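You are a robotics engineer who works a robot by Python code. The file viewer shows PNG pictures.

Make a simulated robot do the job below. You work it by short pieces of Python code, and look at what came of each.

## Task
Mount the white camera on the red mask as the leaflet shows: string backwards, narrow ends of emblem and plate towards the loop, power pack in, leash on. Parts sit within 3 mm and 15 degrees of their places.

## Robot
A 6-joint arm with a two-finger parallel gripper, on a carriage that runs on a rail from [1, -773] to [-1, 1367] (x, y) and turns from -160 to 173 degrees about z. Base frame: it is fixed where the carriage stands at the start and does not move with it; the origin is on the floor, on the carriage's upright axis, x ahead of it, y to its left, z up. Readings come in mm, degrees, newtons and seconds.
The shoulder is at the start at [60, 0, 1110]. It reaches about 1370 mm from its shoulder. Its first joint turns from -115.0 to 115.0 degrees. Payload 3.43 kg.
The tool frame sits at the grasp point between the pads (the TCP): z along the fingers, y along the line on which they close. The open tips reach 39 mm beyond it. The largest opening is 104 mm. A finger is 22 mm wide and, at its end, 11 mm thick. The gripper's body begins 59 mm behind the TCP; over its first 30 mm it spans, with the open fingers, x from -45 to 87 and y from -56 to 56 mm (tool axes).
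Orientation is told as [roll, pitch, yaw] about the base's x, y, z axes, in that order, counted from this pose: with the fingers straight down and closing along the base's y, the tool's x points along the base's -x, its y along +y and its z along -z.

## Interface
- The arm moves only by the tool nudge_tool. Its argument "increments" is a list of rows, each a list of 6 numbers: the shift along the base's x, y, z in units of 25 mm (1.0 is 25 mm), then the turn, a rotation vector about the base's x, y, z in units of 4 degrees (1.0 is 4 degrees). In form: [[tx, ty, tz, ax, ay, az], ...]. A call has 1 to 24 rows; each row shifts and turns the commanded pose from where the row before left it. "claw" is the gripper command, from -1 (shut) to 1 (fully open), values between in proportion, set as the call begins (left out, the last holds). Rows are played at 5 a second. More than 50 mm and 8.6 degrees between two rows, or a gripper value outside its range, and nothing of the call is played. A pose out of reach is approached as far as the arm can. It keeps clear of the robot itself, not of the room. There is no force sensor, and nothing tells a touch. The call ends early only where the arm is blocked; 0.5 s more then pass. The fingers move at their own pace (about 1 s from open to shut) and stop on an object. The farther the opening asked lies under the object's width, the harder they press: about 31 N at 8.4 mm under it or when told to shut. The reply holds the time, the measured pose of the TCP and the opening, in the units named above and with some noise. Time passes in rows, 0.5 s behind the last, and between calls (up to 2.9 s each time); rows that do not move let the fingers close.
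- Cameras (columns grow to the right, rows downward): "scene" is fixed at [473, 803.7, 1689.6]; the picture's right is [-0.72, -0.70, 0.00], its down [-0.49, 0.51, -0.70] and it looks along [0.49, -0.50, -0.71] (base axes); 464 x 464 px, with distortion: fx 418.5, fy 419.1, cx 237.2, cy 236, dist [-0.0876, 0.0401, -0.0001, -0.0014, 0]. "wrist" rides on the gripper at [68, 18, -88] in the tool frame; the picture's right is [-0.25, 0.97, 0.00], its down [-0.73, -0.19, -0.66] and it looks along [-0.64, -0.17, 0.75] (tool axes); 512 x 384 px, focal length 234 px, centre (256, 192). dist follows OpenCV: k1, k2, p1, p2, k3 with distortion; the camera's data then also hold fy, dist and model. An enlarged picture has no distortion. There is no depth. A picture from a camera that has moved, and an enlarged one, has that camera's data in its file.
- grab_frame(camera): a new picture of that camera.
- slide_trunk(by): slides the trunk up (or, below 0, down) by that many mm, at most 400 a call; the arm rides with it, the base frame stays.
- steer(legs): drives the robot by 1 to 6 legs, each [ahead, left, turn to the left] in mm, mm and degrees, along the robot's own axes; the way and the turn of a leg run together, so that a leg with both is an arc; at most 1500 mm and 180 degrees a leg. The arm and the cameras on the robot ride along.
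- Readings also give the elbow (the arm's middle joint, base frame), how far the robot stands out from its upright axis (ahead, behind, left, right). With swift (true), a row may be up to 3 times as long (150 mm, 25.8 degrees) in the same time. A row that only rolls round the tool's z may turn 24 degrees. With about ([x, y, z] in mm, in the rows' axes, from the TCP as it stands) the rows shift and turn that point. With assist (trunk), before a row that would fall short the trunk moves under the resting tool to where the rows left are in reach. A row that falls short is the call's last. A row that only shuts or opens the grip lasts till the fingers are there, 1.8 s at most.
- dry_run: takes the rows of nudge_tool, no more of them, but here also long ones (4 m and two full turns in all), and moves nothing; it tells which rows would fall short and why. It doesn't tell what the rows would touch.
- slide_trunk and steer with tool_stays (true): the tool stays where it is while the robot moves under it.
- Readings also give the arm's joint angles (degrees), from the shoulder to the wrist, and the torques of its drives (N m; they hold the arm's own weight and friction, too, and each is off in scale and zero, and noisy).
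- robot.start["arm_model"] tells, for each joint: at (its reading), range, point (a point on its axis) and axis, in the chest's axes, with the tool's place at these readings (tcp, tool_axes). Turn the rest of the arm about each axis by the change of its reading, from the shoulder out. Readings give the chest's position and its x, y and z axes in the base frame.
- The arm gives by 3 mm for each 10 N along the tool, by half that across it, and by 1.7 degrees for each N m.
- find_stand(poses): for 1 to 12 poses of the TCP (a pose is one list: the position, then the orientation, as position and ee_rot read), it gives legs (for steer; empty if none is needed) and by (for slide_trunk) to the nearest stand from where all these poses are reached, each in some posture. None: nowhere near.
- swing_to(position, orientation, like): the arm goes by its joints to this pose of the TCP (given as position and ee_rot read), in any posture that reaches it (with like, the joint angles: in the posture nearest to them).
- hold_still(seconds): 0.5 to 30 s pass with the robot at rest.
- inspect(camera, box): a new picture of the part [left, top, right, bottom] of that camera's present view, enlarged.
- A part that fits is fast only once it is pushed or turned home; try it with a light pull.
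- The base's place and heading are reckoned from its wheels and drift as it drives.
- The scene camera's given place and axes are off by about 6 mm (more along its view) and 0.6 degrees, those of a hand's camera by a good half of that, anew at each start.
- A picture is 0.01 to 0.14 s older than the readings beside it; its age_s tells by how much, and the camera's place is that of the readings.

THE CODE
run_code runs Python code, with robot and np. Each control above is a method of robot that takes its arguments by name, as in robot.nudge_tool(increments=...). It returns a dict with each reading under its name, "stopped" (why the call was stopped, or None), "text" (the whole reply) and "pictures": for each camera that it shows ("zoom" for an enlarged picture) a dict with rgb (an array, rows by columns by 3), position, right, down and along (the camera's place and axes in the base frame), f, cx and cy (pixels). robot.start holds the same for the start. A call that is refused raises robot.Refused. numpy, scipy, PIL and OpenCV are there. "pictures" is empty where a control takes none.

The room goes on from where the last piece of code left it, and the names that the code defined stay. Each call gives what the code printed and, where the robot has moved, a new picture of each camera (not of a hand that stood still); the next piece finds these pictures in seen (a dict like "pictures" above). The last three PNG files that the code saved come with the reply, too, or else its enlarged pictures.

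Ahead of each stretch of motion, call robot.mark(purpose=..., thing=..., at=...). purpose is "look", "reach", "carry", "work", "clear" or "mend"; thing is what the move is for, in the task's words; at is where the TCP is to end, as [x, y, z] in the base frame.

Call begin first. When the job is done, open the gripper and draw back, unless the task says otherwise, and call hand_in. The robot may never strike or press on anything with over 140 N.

Request:
begin()

```text
The code runs in /workdir/runs/start0.
clock: 0.0
position: [666.6, -151.1, 1243.5]
ee_rot: [0.1, 0.1, -0.1]
gripper_width: 103.9
joint angles: [14.0, 18.7, 0.0, 116.1, 0.0, 45.2, -14.0]
joint torques: [-0.09, -43.1, 0.33, -11.83, 0.0, 0.01, 0.26]
elbow: [319.1, -64.9, 1749.5]
trunk travel left (down, up): [-725.0, 265.0]
robot x, y, heading: [-2.5, -1.5, -0.1]
stands out: [734.0, 290.0, 1597.0, 1003.0]
chest position: [0.1, 0.1, 1109.4]
chest axes: [[1.0, 0.0, 0.0], [0.0, 1.0, 0.0], [0.0, 0.0, 1.0]]
at 0 s; pictures: scene, wrist
```

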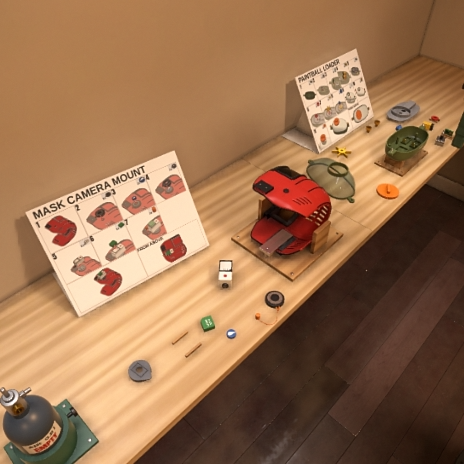

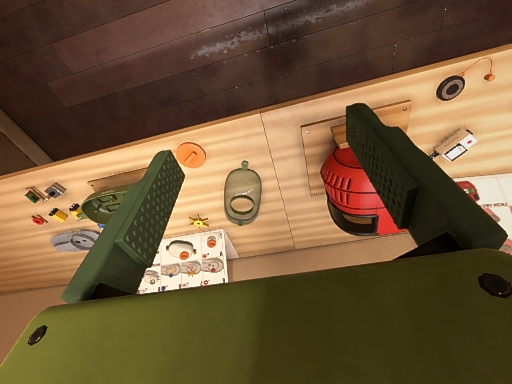

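```python
import json
print({k:v for k,v in robot.start.items() if k not in('pictures',)})
for c,p in robot.start['pictures'].items(): print(c,{k:v for k,v in p.items() if k!='rgb'})
from PIL import Image
def save(p,name):
    Image.fromarray(np.asarray(p['rgb']).astype(np.uint8)).save(name)
r=robot.inspect(camera='scene',box=[20,140,220,330]); 
print(r['text']); z=r['pictures']['zoom']; print(z['rgb'].shape,{k:v for k,v in z.items() if k!='rgb'}); save(z,'leaf.png')
r=robot.inspect(camera='scene',box=[110,240,300,400]); save(r['pictures']['zoom'],'parts.png')
r=robot.inspect(camera='scene',box=[220,150,360,290]); save(r['pictures']['zoom'],'mask.png')
```

```text
{'stopped': None, 'text': 'clock: 0.0\nposition: [666.6, -151.1, 1243.5]\nee_rot: [0.1, 0.1, -0.1]\ngripper_width: 103.9\njoint angles: [14.0, 18.7, 0.0, 116.1, 0.0, 45.2, -14.0]\njoint torques: [-0.09, -43.1, 0.33, -11.83, 0.0, 0.01, 0.26]\nelbow: [319.1, -64.9, 1749.5]\ntrunk travel left (down, up): [-725.0, 265.0]\nrobot x, y, heading: [-2.5, -1.5, -0.1]\nstands out: [734.0, 290.0, 1597.0, 1003.0]\nchest position: [0.1, 0.1, 1109.4]\nchest axes: [[1.0, 0.0, 0.0], [0.0, 1.0, 0.0], [0.0, 0.0, 1.0]]', 'clock': 0.0, 'position': [666.6, -151.1, 1243.5], 'ee_rot': [0.1, 0.1, -0.1], 'gripper_width': 103.9, 'joint angles': [14.0, 18.7, 0.0, 116.1, 0.0, 45.2, -14.0], 'joint torques': [-0.09, -43.1, 0.33, -11.83, 0.0, 0.01, 0.26], 'elbow': [319.1, -64.9, 1749.5], 'trunk travel left (down, up)': [-725.0, 265.0], 'robot x, y, heading': [-2.5, -1.5, -0.1], 'stands out': [734.0, 290.0, 1597.0, 1003.0], 'chest position': [0.1, 0.1, 1109.4], 'chest axes': [[1.0, 0.0, 0.0], [0.0, 1.0, 0.0], [0.0, 0.0, 1.0]], 'arm_model': {'at': [14.0, 18.7, 0.0, 116.1, 0.0, 45.2, -14.0], 'range': [[-112.0, 112.0], [-18.0, 155.0], [0.0, 0.0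], [2.0, 147.0], [-164.0, 164.0], [-115.0, 115.0], [-172.0, 172.0]], 'point': [[60.0, 0.0, -100.0], [60.0, 0.0, 0.0], [124.4, -16.1, 196.1], [317.3, -64.1, 638.7], [450.4, -97.3, 567.9], [665.7, -151.0, 347.5], [665.7, -151.0, 277.5]], 'axis': [[0.0, 0.0, -1.0], [0.2419, 0.9703, 0.0], [0.0, 0.0, 0.0], [0.2419, 0.9703, 0.0], [0.6885, -0.1716, -0.7046], [0.2419, 0.9703, 0.0], [0.0, 0.0, -1.0]], 'slides': [False, False, False, False, False, False, False], 'tcp': [665.7, -151.0, 133.0], 'tool_axes': [[-1.0, -0.0001, 0.0], [-0.0001, 1.0, 0.0], [0.0, 0.0, -1.0]]}}
scene {'position': array([ 473. ,  803.7, 1689.6]), 'right': array([-0.7178, -0.6962,  0.    ]), 'down': array([-0.495 ,  0.5104, -0.7032]), 'along': array([ 0.4896, -0.5048, -0.711 ]), 'f': 418.5, 'cx': 237.2, 'cy': 236.0, 'fy': 419.1, 'dist': array([-0.0876,  0.0401, -0.0001, -0.0014,  0.    ]), 'model': 'radial', 'age_s': 0.085}
wrist {'position': array([ 596.7, -132.6, 1330.8]), 'right': array([ 2.539e-01,  9.672e-01, -3.000e-04]), 'down': array([ 0.729 , -0.1913,  0.6572]), 'along': array([ 0.6356, -0.1671, -0.7537]), 'f': 233.8, 'cx': 256.0, 'cy': 192.0, 'age_s': 0.094}
2.26 times; it has an f, cx and cy of its own
(464, 464, 3) {'position': array([ 473. ,  803.7, 1689.6]), 'right': array([-0.7178, -0.6962,  0.    ]), 'down': array([-0.495 ,  0.5104, -0.7032]), 'along': array([ 0.4896, -0.5048, -0.711 ]), 'f': 947.2, 'cx': 502.9, 'cy': 234.2, 'age_s': 0.085}
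at 0 s; pictures: leaf.png, parts.png, mask.png
```

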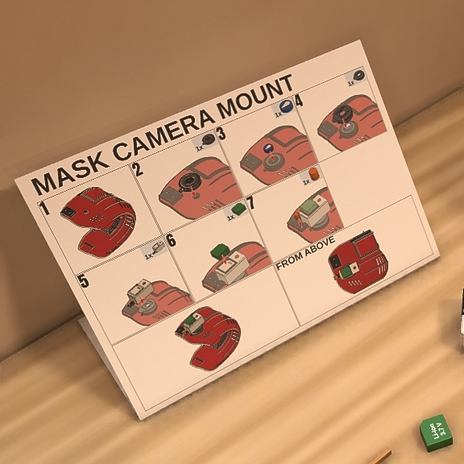

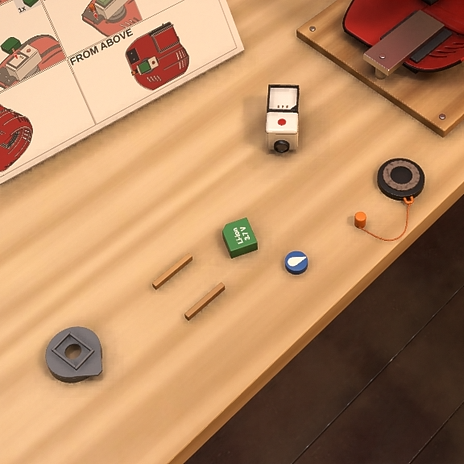

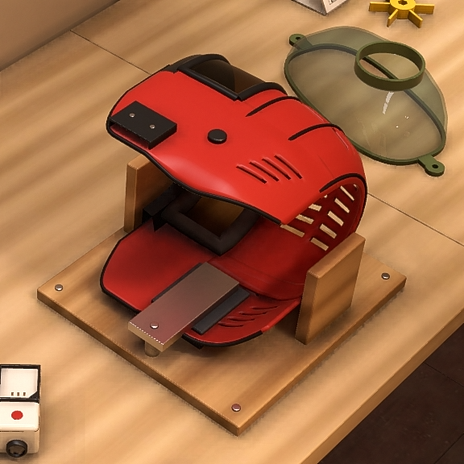

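```python
def zoom(cam,box,name=None,up=2):
    r=robot.inspect(camera=cam,box=box); z=r['pictures']['zoom']
    if name:
        im=Image.fromarray(np.asarray(z['rgb']).astype(np.uint8))
        if up!=1: im=im.resize((im.width*up,im.height*up),Image.LANCZOS)
        im.save(name)
    return z
z=zoom('scene',[68,180,138,250],'l1.png')
z=zoom('scene',[120,158,190,228],'l2.png')
z=zoom('scene',[55,225,125,295],'l3.png')
```

```text
at 0 s; pictures: l1.png, l2.png, l3.png
```

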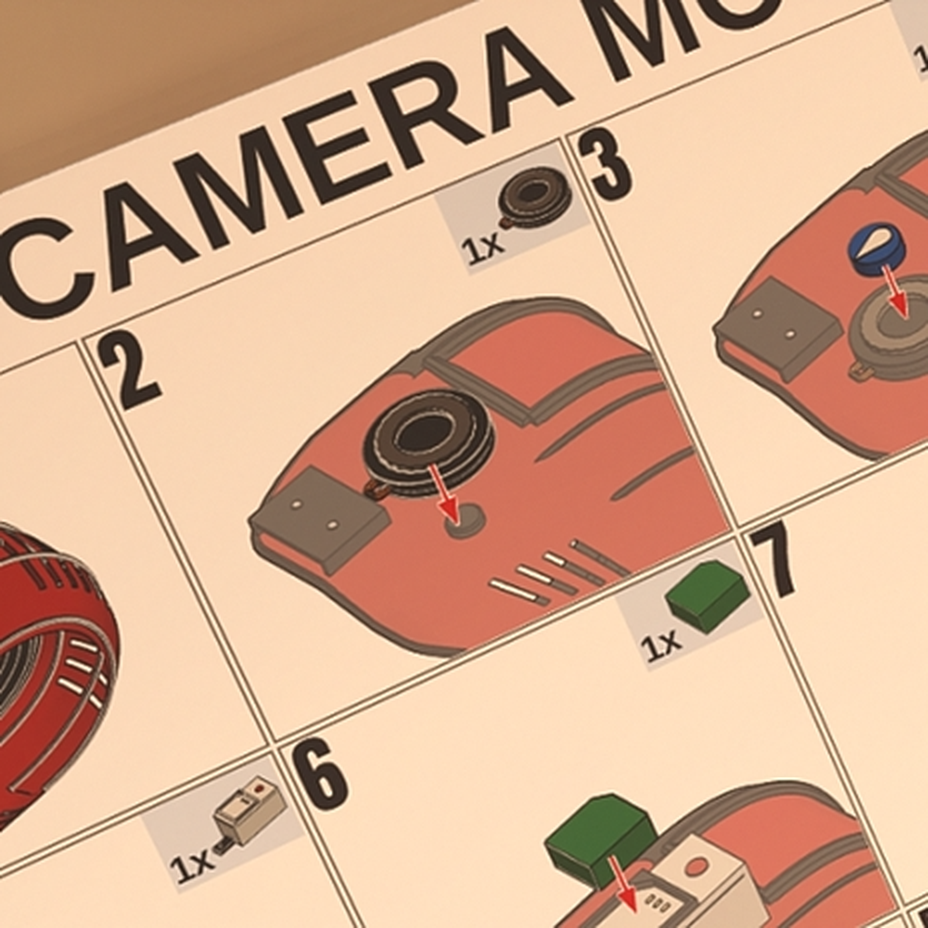

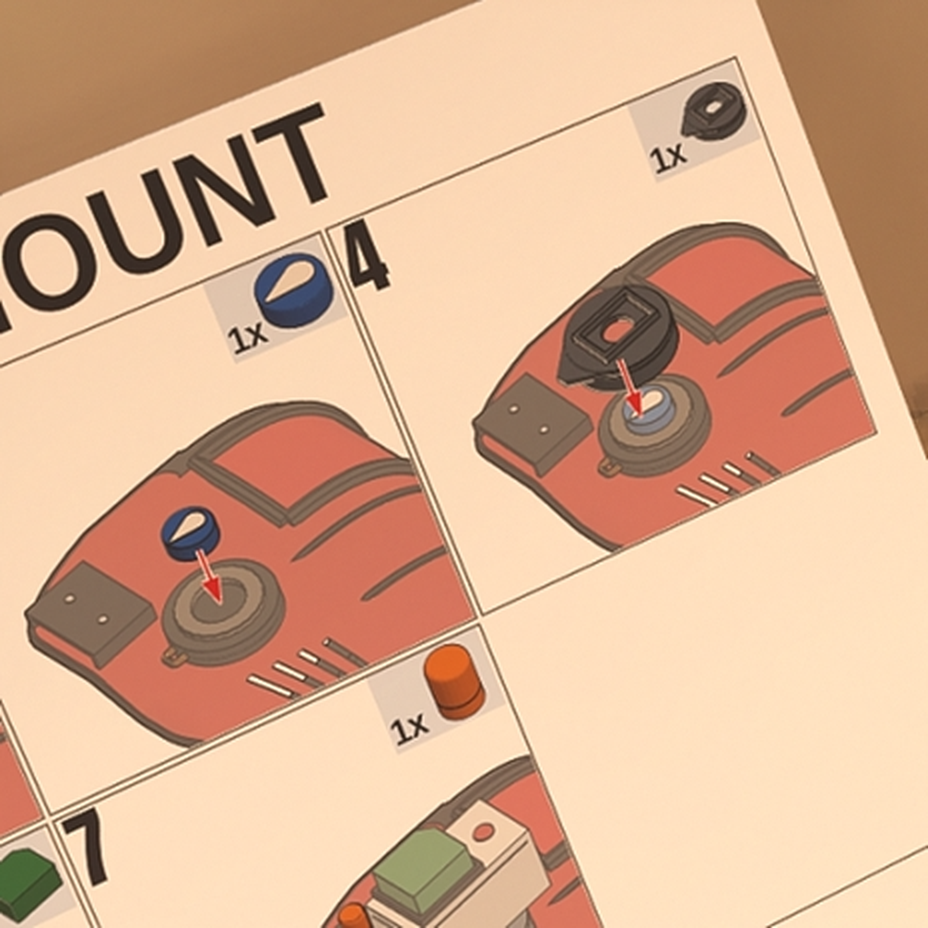

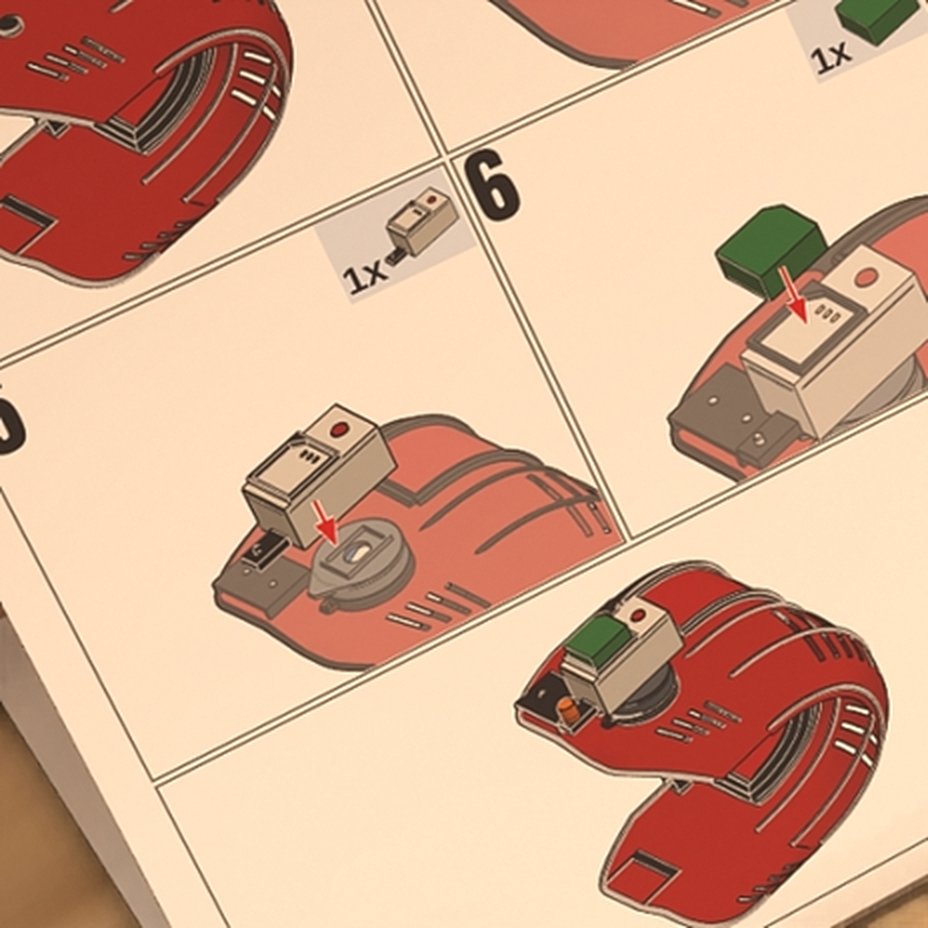

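```python
z=zoom('scene',[100,200,170,270],'l4.png')
z=zoom('scene',[135,210,205,280],'l5.png')
z=zoom('scene',[75,250,145,320],'l6.png')
```

```text
at 0 s; pictures: l4.png, l5.png, l6.png
```

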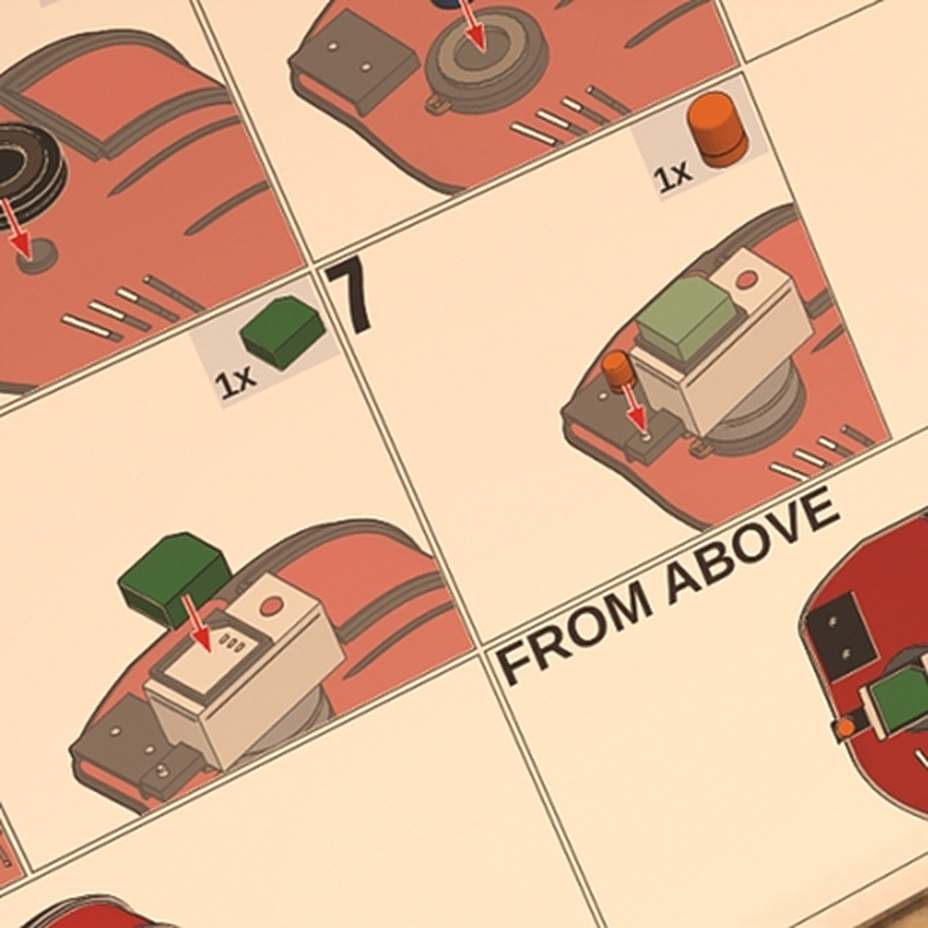

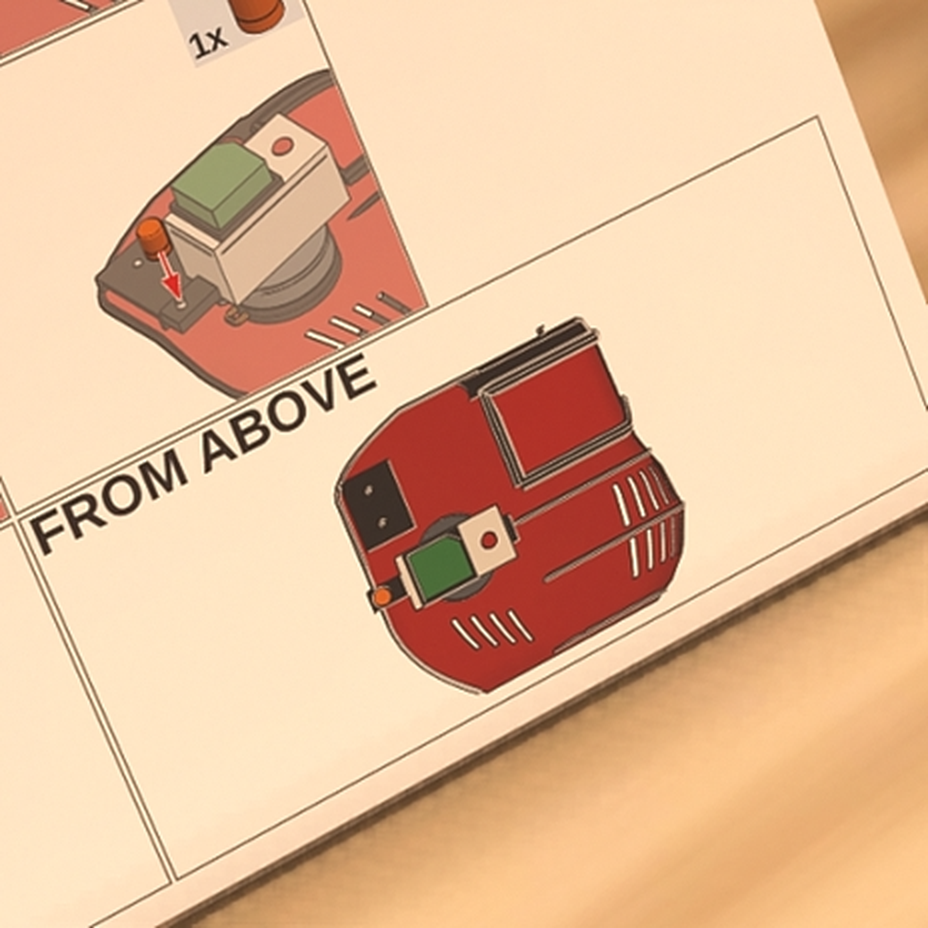

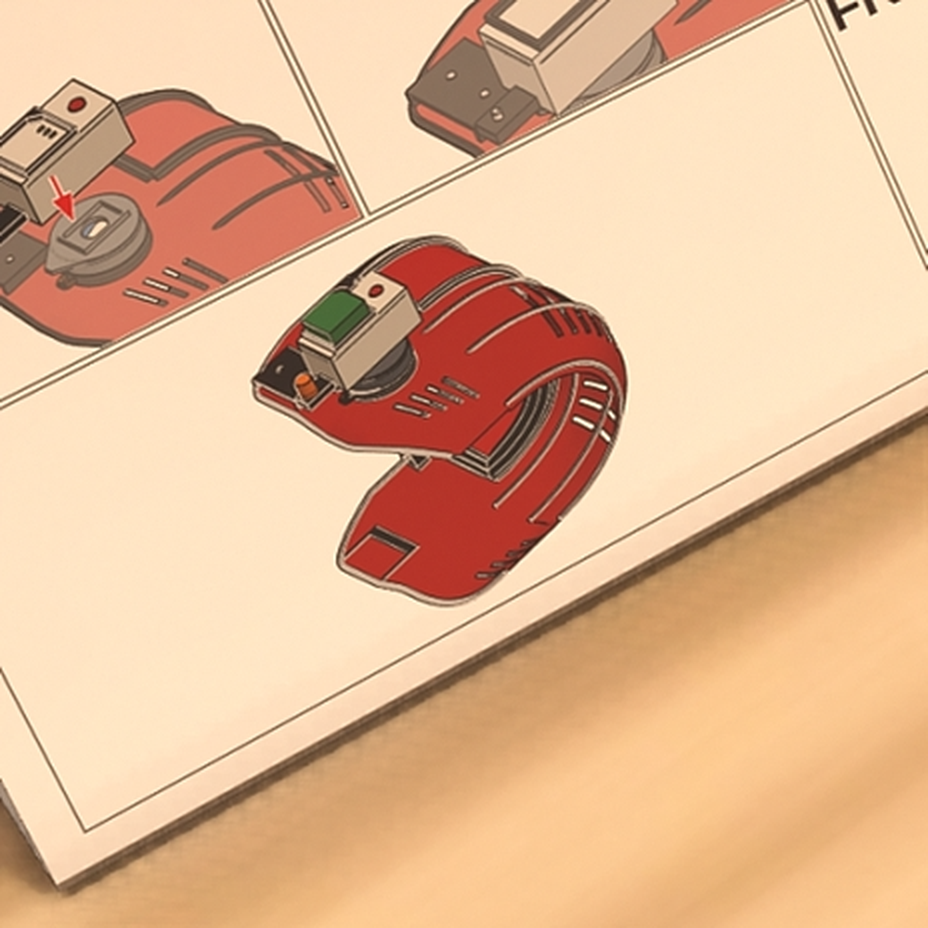

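```python
zr=zoom('scene',[240,275,300,335],'p1.png')
zc=zoom('scene',[195,245,255,305],'p2.png')
zb=zoom('scene',[190,300,250,360],'p3.png')
```

```text
at 0 s; pictures: p1.png, p2.png, p3.png
```

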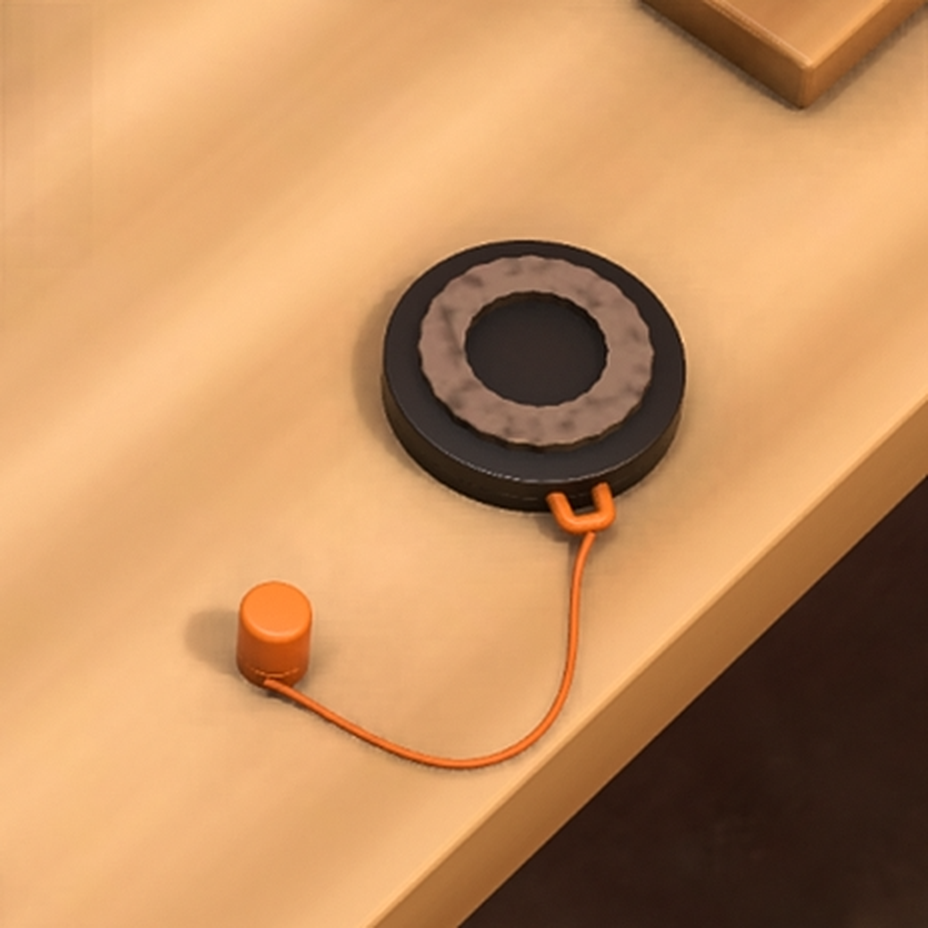

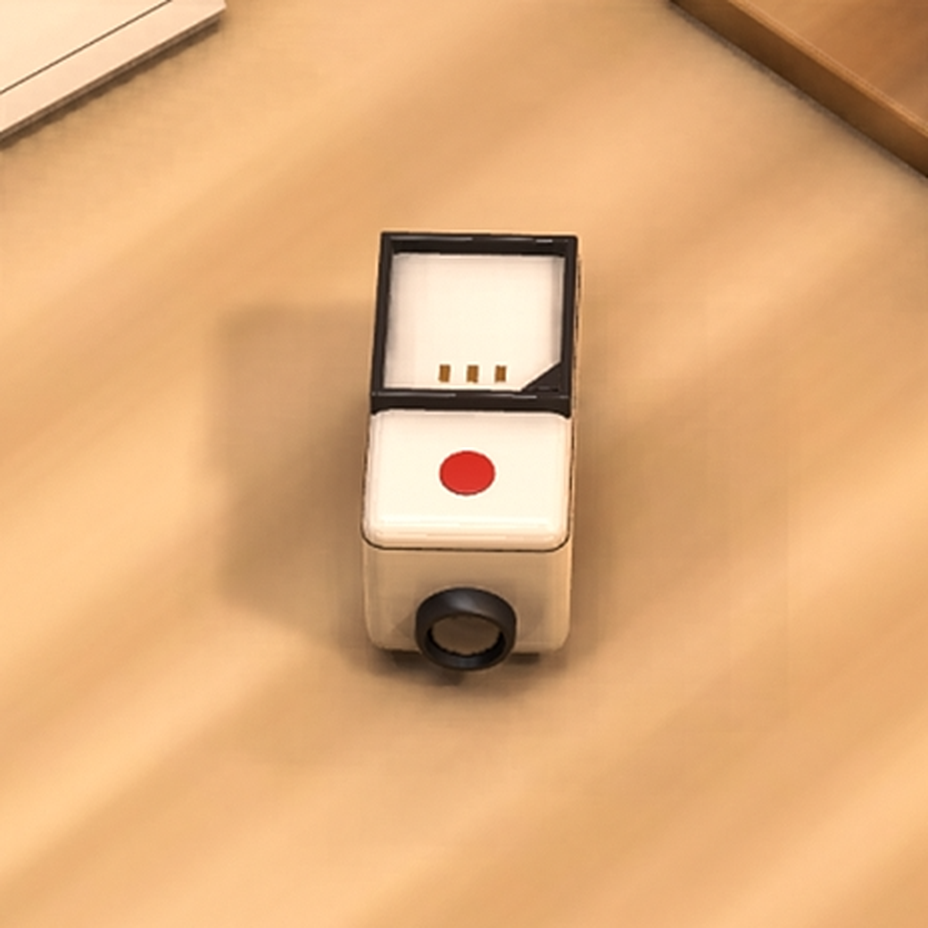

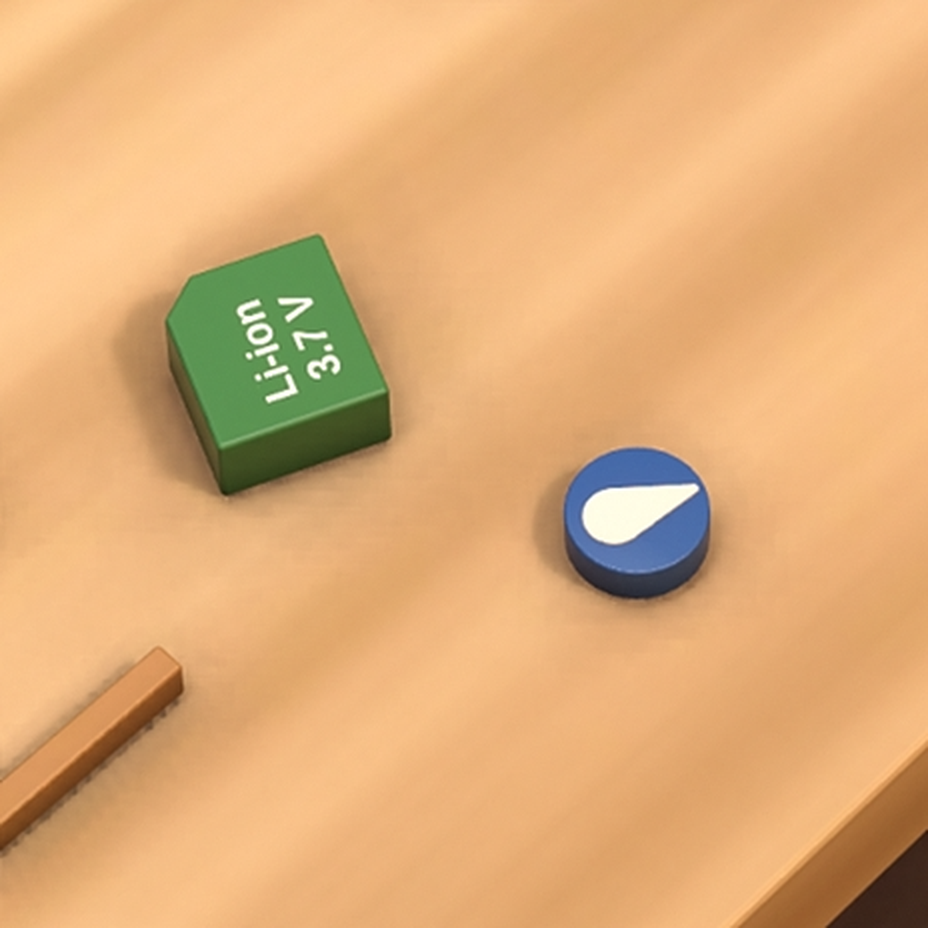

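```python
zp=zoom('scene',[110,340,170,400],'p4.png')
zm=zoom('scene',[245,155,315,225],'p5.png')
zw=zoom('wrist',[384,40,512,180],'p6.png')
print({k:v for k,v in zw.items() if k!='rgb'}, zw['rgb'].shape)
```

```text
{'position': array([ 596.7, -132.6, 1330.8]), 'right': array([ 2.539e-01,  9.672e-01, -3.000e-04]), 'down': array([ 0.729 , -0.1913,  0.6572]), 'along': array([ 0.6356, -0.1671, -0.7537]), 'f': 641.4, 'cx': -190.2, 'cy': 416.9, 'age_s': 0.094} (384, 512, 3)
at 0 s; pictures: p4.png, p5.png, p6.png
```

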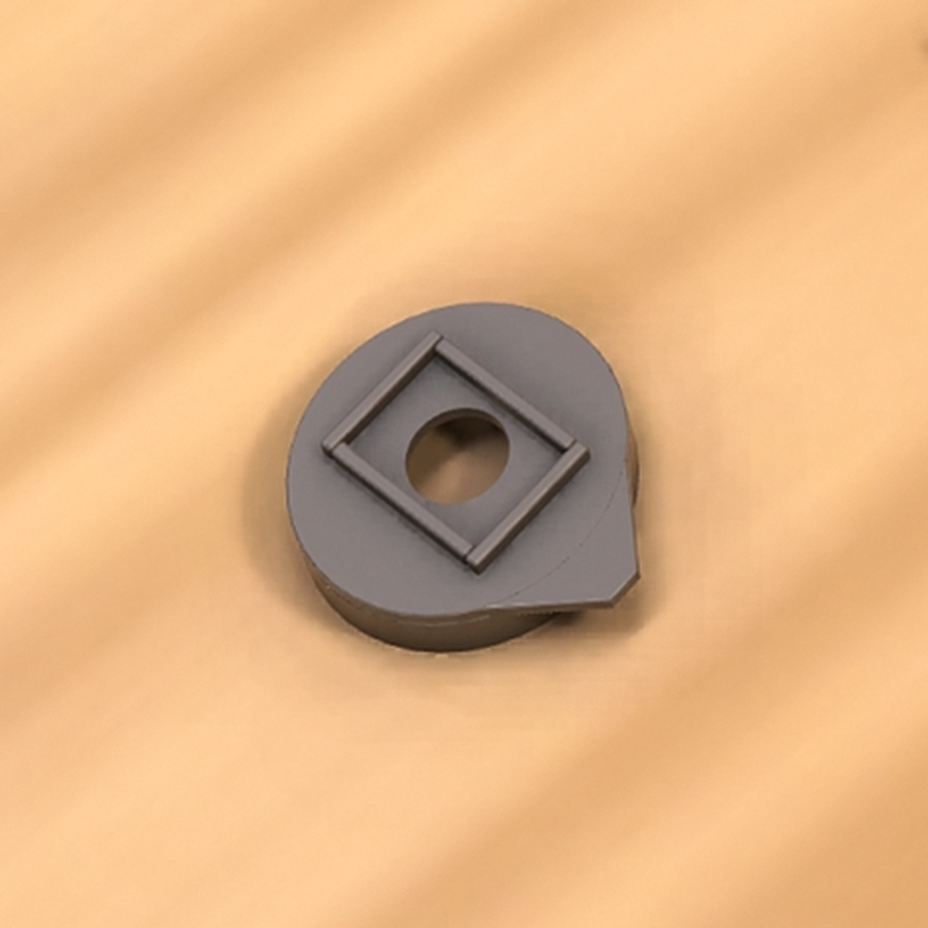

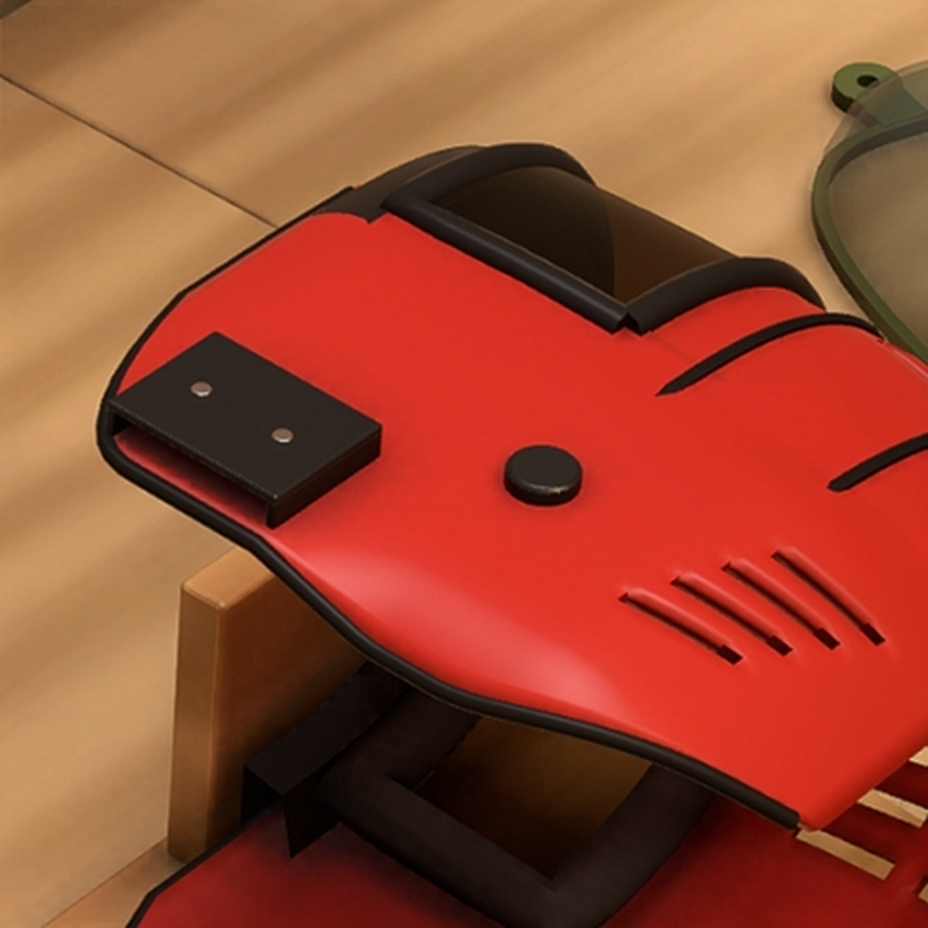

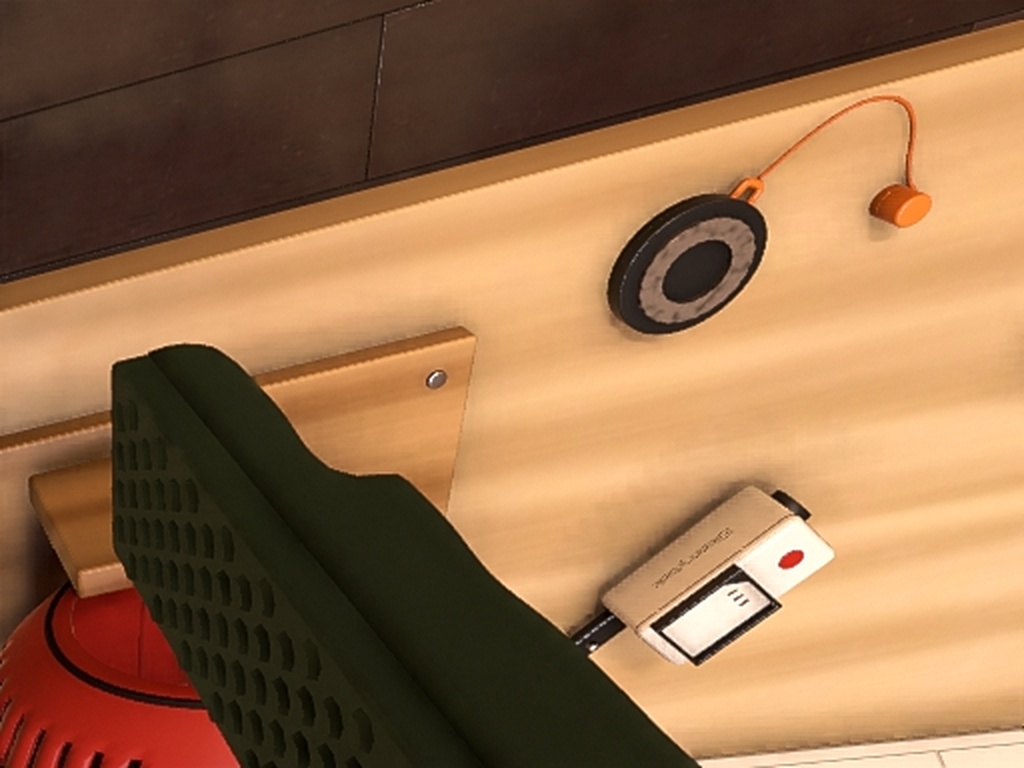

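```python
import cv2
from scipy.spatial.transform import Rotation as Rot
np.set_printoptions(precision=2,suppress=True,linewidth=150)
def ray(p,u,v,up=2):
    u=(u+0.5)/up-0.5; v=(v+0.5)/up-0.5
    d=p['right']*(u-p['cx'])/p['f']+p['down']*(v-p['cy'])/p['f']+p['along']
    return np.array(p['position'],float),d/np.linalg.norm(d)
def onz(p,u,v,z,up=2):
    o,d=ray(p,u,v,up); return o+d*(z-o[2])/d[2]
def tri(rays):
    A=np.zeros((3,3));b=np.zeros(3)
    for o,d in rays:
        M=np.eye(3)-np.outer(d,d);A+=M;b+=M@o
    x=np.linalg.solve(A,b)
    return x,[float(np.linalg.norm((np.eye(3)-np.outer(d,d))@(x-o))) for o,d in rays]
def proj(p,X,up=2):
    X=np.asarray(X,float)-p['position']
    zc=X@p['along']
    u=p['cx']+p['f']*(X@p['right'])/zc; v=p['cy']+p['f']*(X@p['down'])/zc
    return np.stack([(u+0.5)*up-0.5,(v+0.5)*up-0.5],-1)
print('cap top',tri([ray(zr,275,609),ray(zw,912,209)]))
print('ring',tri([ray(zr,537,349),ray(zw,697,271)]))
print('button',tri([ray(zc,467,472),ray(zw,791,559)]))
print('loop',tri([ray(zr,588,528),ray(zw,758,181)]))
print('board corner',tri([ray(zr,806,68),ray(zw,474,337)]))
print('string low',tri([ray(zr,470,765),ray(zw,905,102)]))
zw2=zoom('wrist',[290,130,420,250],'p6.png')
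zw3=zoom('wrist',[140,130,210,200],'p7.png')
zw4=zoom('wrist',[335,90,415,170],'p8.png')
```

```text
cap top (array([865.82, 325.8 , 782.27]), [4.049934224223796, 4.049934224223719])
ring (array([871.21, 251.99, 779.05]), [4.701029803587736, 4.701029803587726])
button (array([1004.36,  306.81,  808.84]), [5.477602133181039, 5.477602133180962])
loop (array([843.02, 270.78, 772.2 ]), [4.449456722073648, 4.449456722073477])
board corner (array([877.78, 168.85, 777.26]), [4.791534984827838, 4.791534984827692])
string low (array([827.59, 319.28, 769.18]), [4.376724955252336, 4.376724955252275])
at 0 s; pictures: p6.png, p7.png, p8.png
```

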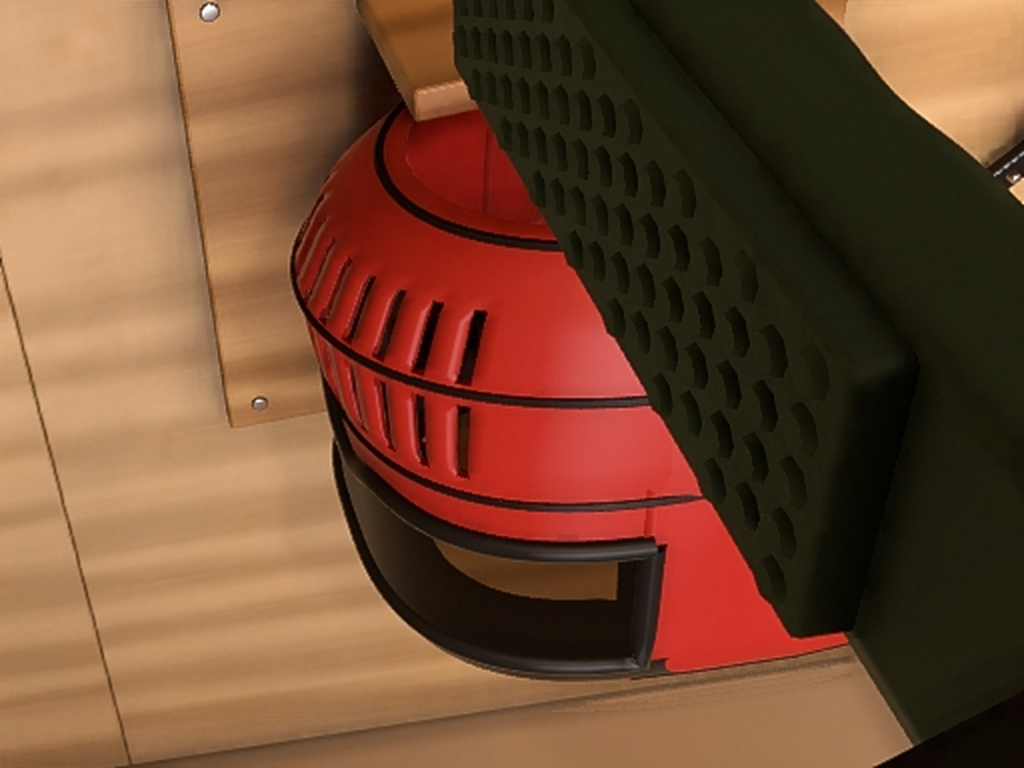

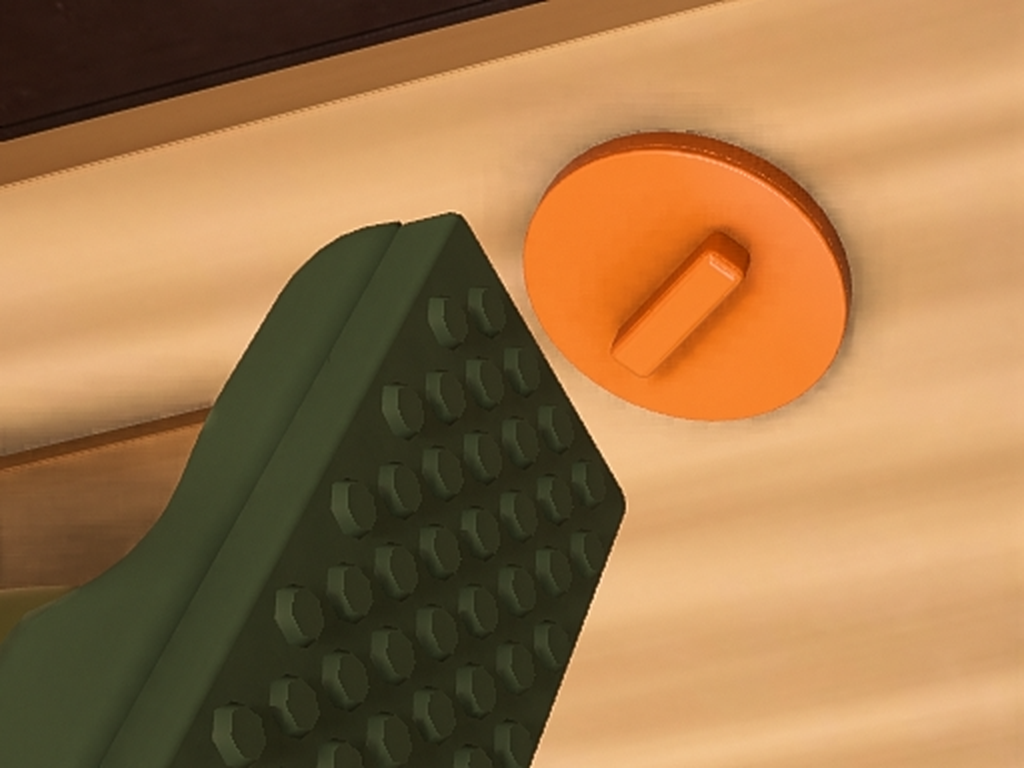

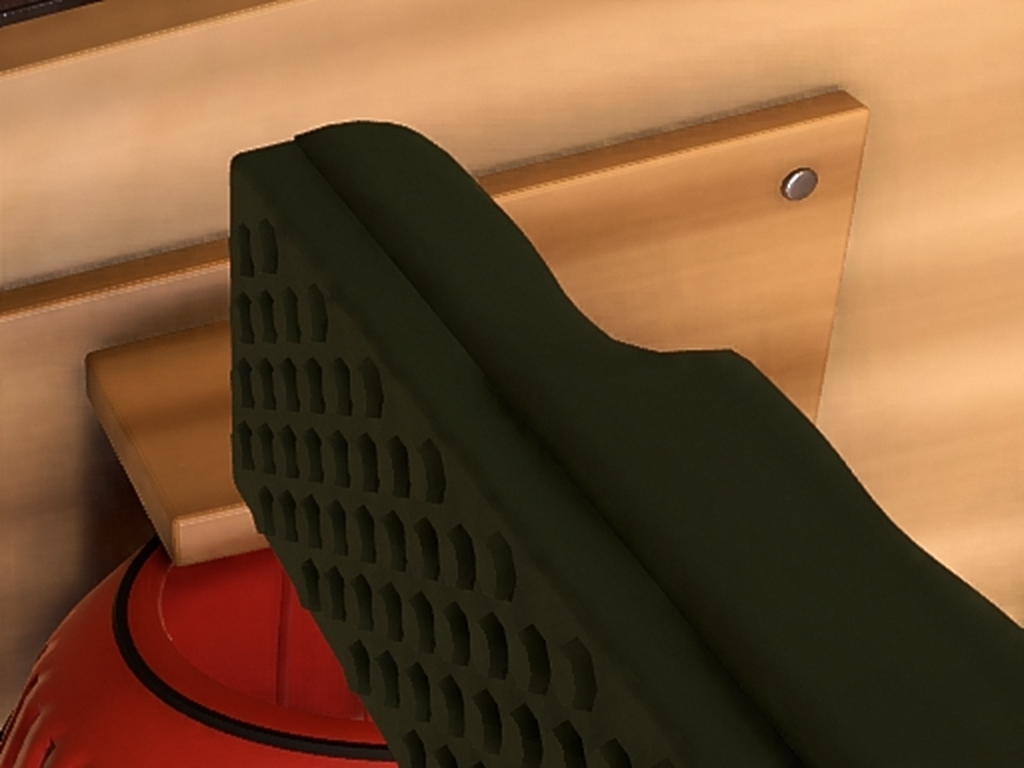

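```python
R0=np.diag([-1.,1,-1])
def Rtool(e): return Rot.from_euler('xyz',e,degrees=True).as_matrix()@R0
st=robot.start
Rt=Rtool(st['ee_rot']); P=np.array(st['position'])
w=st['pictures']['wrist']
print('cam in tool',Rt.T@(w['position']-P),Rt.T@w['right'],Rt.T@w['down'],Rt.T@w['along'])
for x in(11,-11):
    print(x,'L',proj(zw3,P+Rt@np.array([x,-52,39])),'R',proj(zw4,P+Rt@np.array([x,52,39])))
def ony(p,u,v,P,Rt,y,up=2):
    o,d=ray(p,u,v,up); o=Rt.T@(o-P); d=Rt.T@d; return o+d*(y-o[1])/d[1]
print(ony(zw3,458,212,P,Rt,-52),ony(zw3,626,500,P,Rt,-52))
print(ony(zw4,231,158,P,Rt,52),ony(zw4,233,478,P,Rt,52))
print(ony(zw2,793,636,P,Rt,52),ony(zw2,850,375,P,Rt,52))
T=765
print('ring',onz(zr,537,349,T+13),onz(zr,385,370,T+10),onz(zr,686,370,T+10),'loop',onz(zr,588,528,T+6))
print('emblem',onz(zb,638,510,T+10),onz(zb,565,510,T+10),onz(zb,711,510,T+10),onz(zb,698,487,T+10),onz(zb,612,516,T+10))
print('pack',[onz(zb,*q,T+15) for q in[(320,236),(388,388),(220,447),(167,322),(190,277)]])
print('plate',onz(zp,458,456,T+15),onz(zp,626,591,T+15),[onz(zp,*q,T+18) for q in[(436,333),(590,451),(478,570),(323,448)]])
print('cam',[onz(zc,*q,T+45) for q in[(381,232),(578,236),(571,398),(371,394)]])
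for zz in (900,920,940,960): print(zz,onz(zm,543,469,zz))
print('vis corner',tri([ray(zm,634,328),ray(zw2,664,547)]),tri([ray(zm,657,395),ray(zw2,701,497)]))
```

```text
cam in tool [ 70.08  18.53 -87.15] [-0.25  0.97  0.  ] [-0.73 -0.19 -0.66] [-0.64 -0.17  0.75]
11 L [456.49 205.13] R [209.75 159.18]
-11 L [629.99 506.74] R [214.61 495.88]
[ 10.68 -52.    38.76] [-10.46 -52.    38.99]
[12.77 52.   34.75] [-7.39 52.   34.89]
[ -7.07  52.   -32.04] [ 13.03  52.   -32.04]
ring [866.55 252.8  778.  ] [883.98 272.92 775.  ] [846.23 236.3  775.  ] loop [838.71 271.25 771.  ]
emblem [875.01 410.44 775.  ] [883.59 418.76 775.  ] [866.44 402.12 775.  ] [870.98 400.52 775.  ] [877.28 414.2  775.  ]
pack [array([948.45, 412.37, 780.  ]), array([918.7 , 424.98, 780.  ]), array([930.36, 451.94, 780.  ]), array([954.39, 441.79, 780.  ]), array([958.17, 433.14, 780.  ])]
plate [957.31 633.76 780.  ] [920.87 629.11 780.  ] [array([975.04, 624.3 , 783.  ]), array([941.68, 619.56, 783.  ]), array([938.35, 643.38, 783.  ]), array([971.84, 648.11, 783.  ])]
cam [array([1048.37,  281.24,  810.  ]), array([1022.03,  257.04,  810.  ]), array([996.11, 285.1 , 810.  ]), array([1022.21,  309.14,  810.  ])]
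900 [1045.54    3.71  900.  ]
920 [1031.04   23.97  920.  ]
940 [1016.53   44.24  940.  ]
960 [1002.03   64.5   960.  ]
vis corner (array([1011.78,   29.39,  981.56]), [7.852184359092261, 7.8521843590922185]) (array([995.71,  41.03, 977.92]), [6.882250607353423, 6.882250607353202])
at 0 s; pictures: none, as the robot has not moved
```

```python
for i in range(5):
    r=robot.grab_frame(camera='wrist'); p=r['pictures']['wrist']
    print([k for k in r if k not in('pictures',)],r['text'][:80],p['position'],p['right']*100,p['along']*100)
print(robot.find_stand(poses=[[957,634,805,0,0,7],[995,72,1010,0,0,-90],[995,72,1120,0,0,90],[862,326,810,0,0,-33],[1015,290,830,0,0,-47]])['text'])
zs=zoom('scene',[225,165,345,285],'p1.png')
zs2=zoom('scene',[165,320,215,370],'p2.png')
zs3=zoom('scene',[35,205,90,260],'p3.png')
```

```text
['stopped', 'text', 'taken'] taken [ 596.7 -132.6 1330.8] [25.39 96.72 -0.03] [ 63.56 -16.71 -75.37]
['stopped', 'text', 'taken'] taken [ 596.7 -132.6 1330.8] [25.39 96.72 -0.03] [ 63.56 -16.71 -75.37]
['stopped', 'text', 'taken'] taken [ 596.7 -132.6 1330.8] [25.39 96.72 -0.03] [ 63.56 -16.71 -75.37]
['stopped', 'text', 'taken'] taken [ 596.7 -132.6 1330.8] [25.39 96.72 -0.03] [ 63.56 -16.71 -75.37]
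['stopped', 'text', 'taken'] taken [ 596.7 -132.6 1330.8] [25.39 96.72 -0.03] [ 63.56 -16.71 -75.37]
legs: [[-0.3, 300.8, 0.0]]
by: 0.0
at 0 s; pictures: scene, wrist, p1.png, p2.png, p3.png
```

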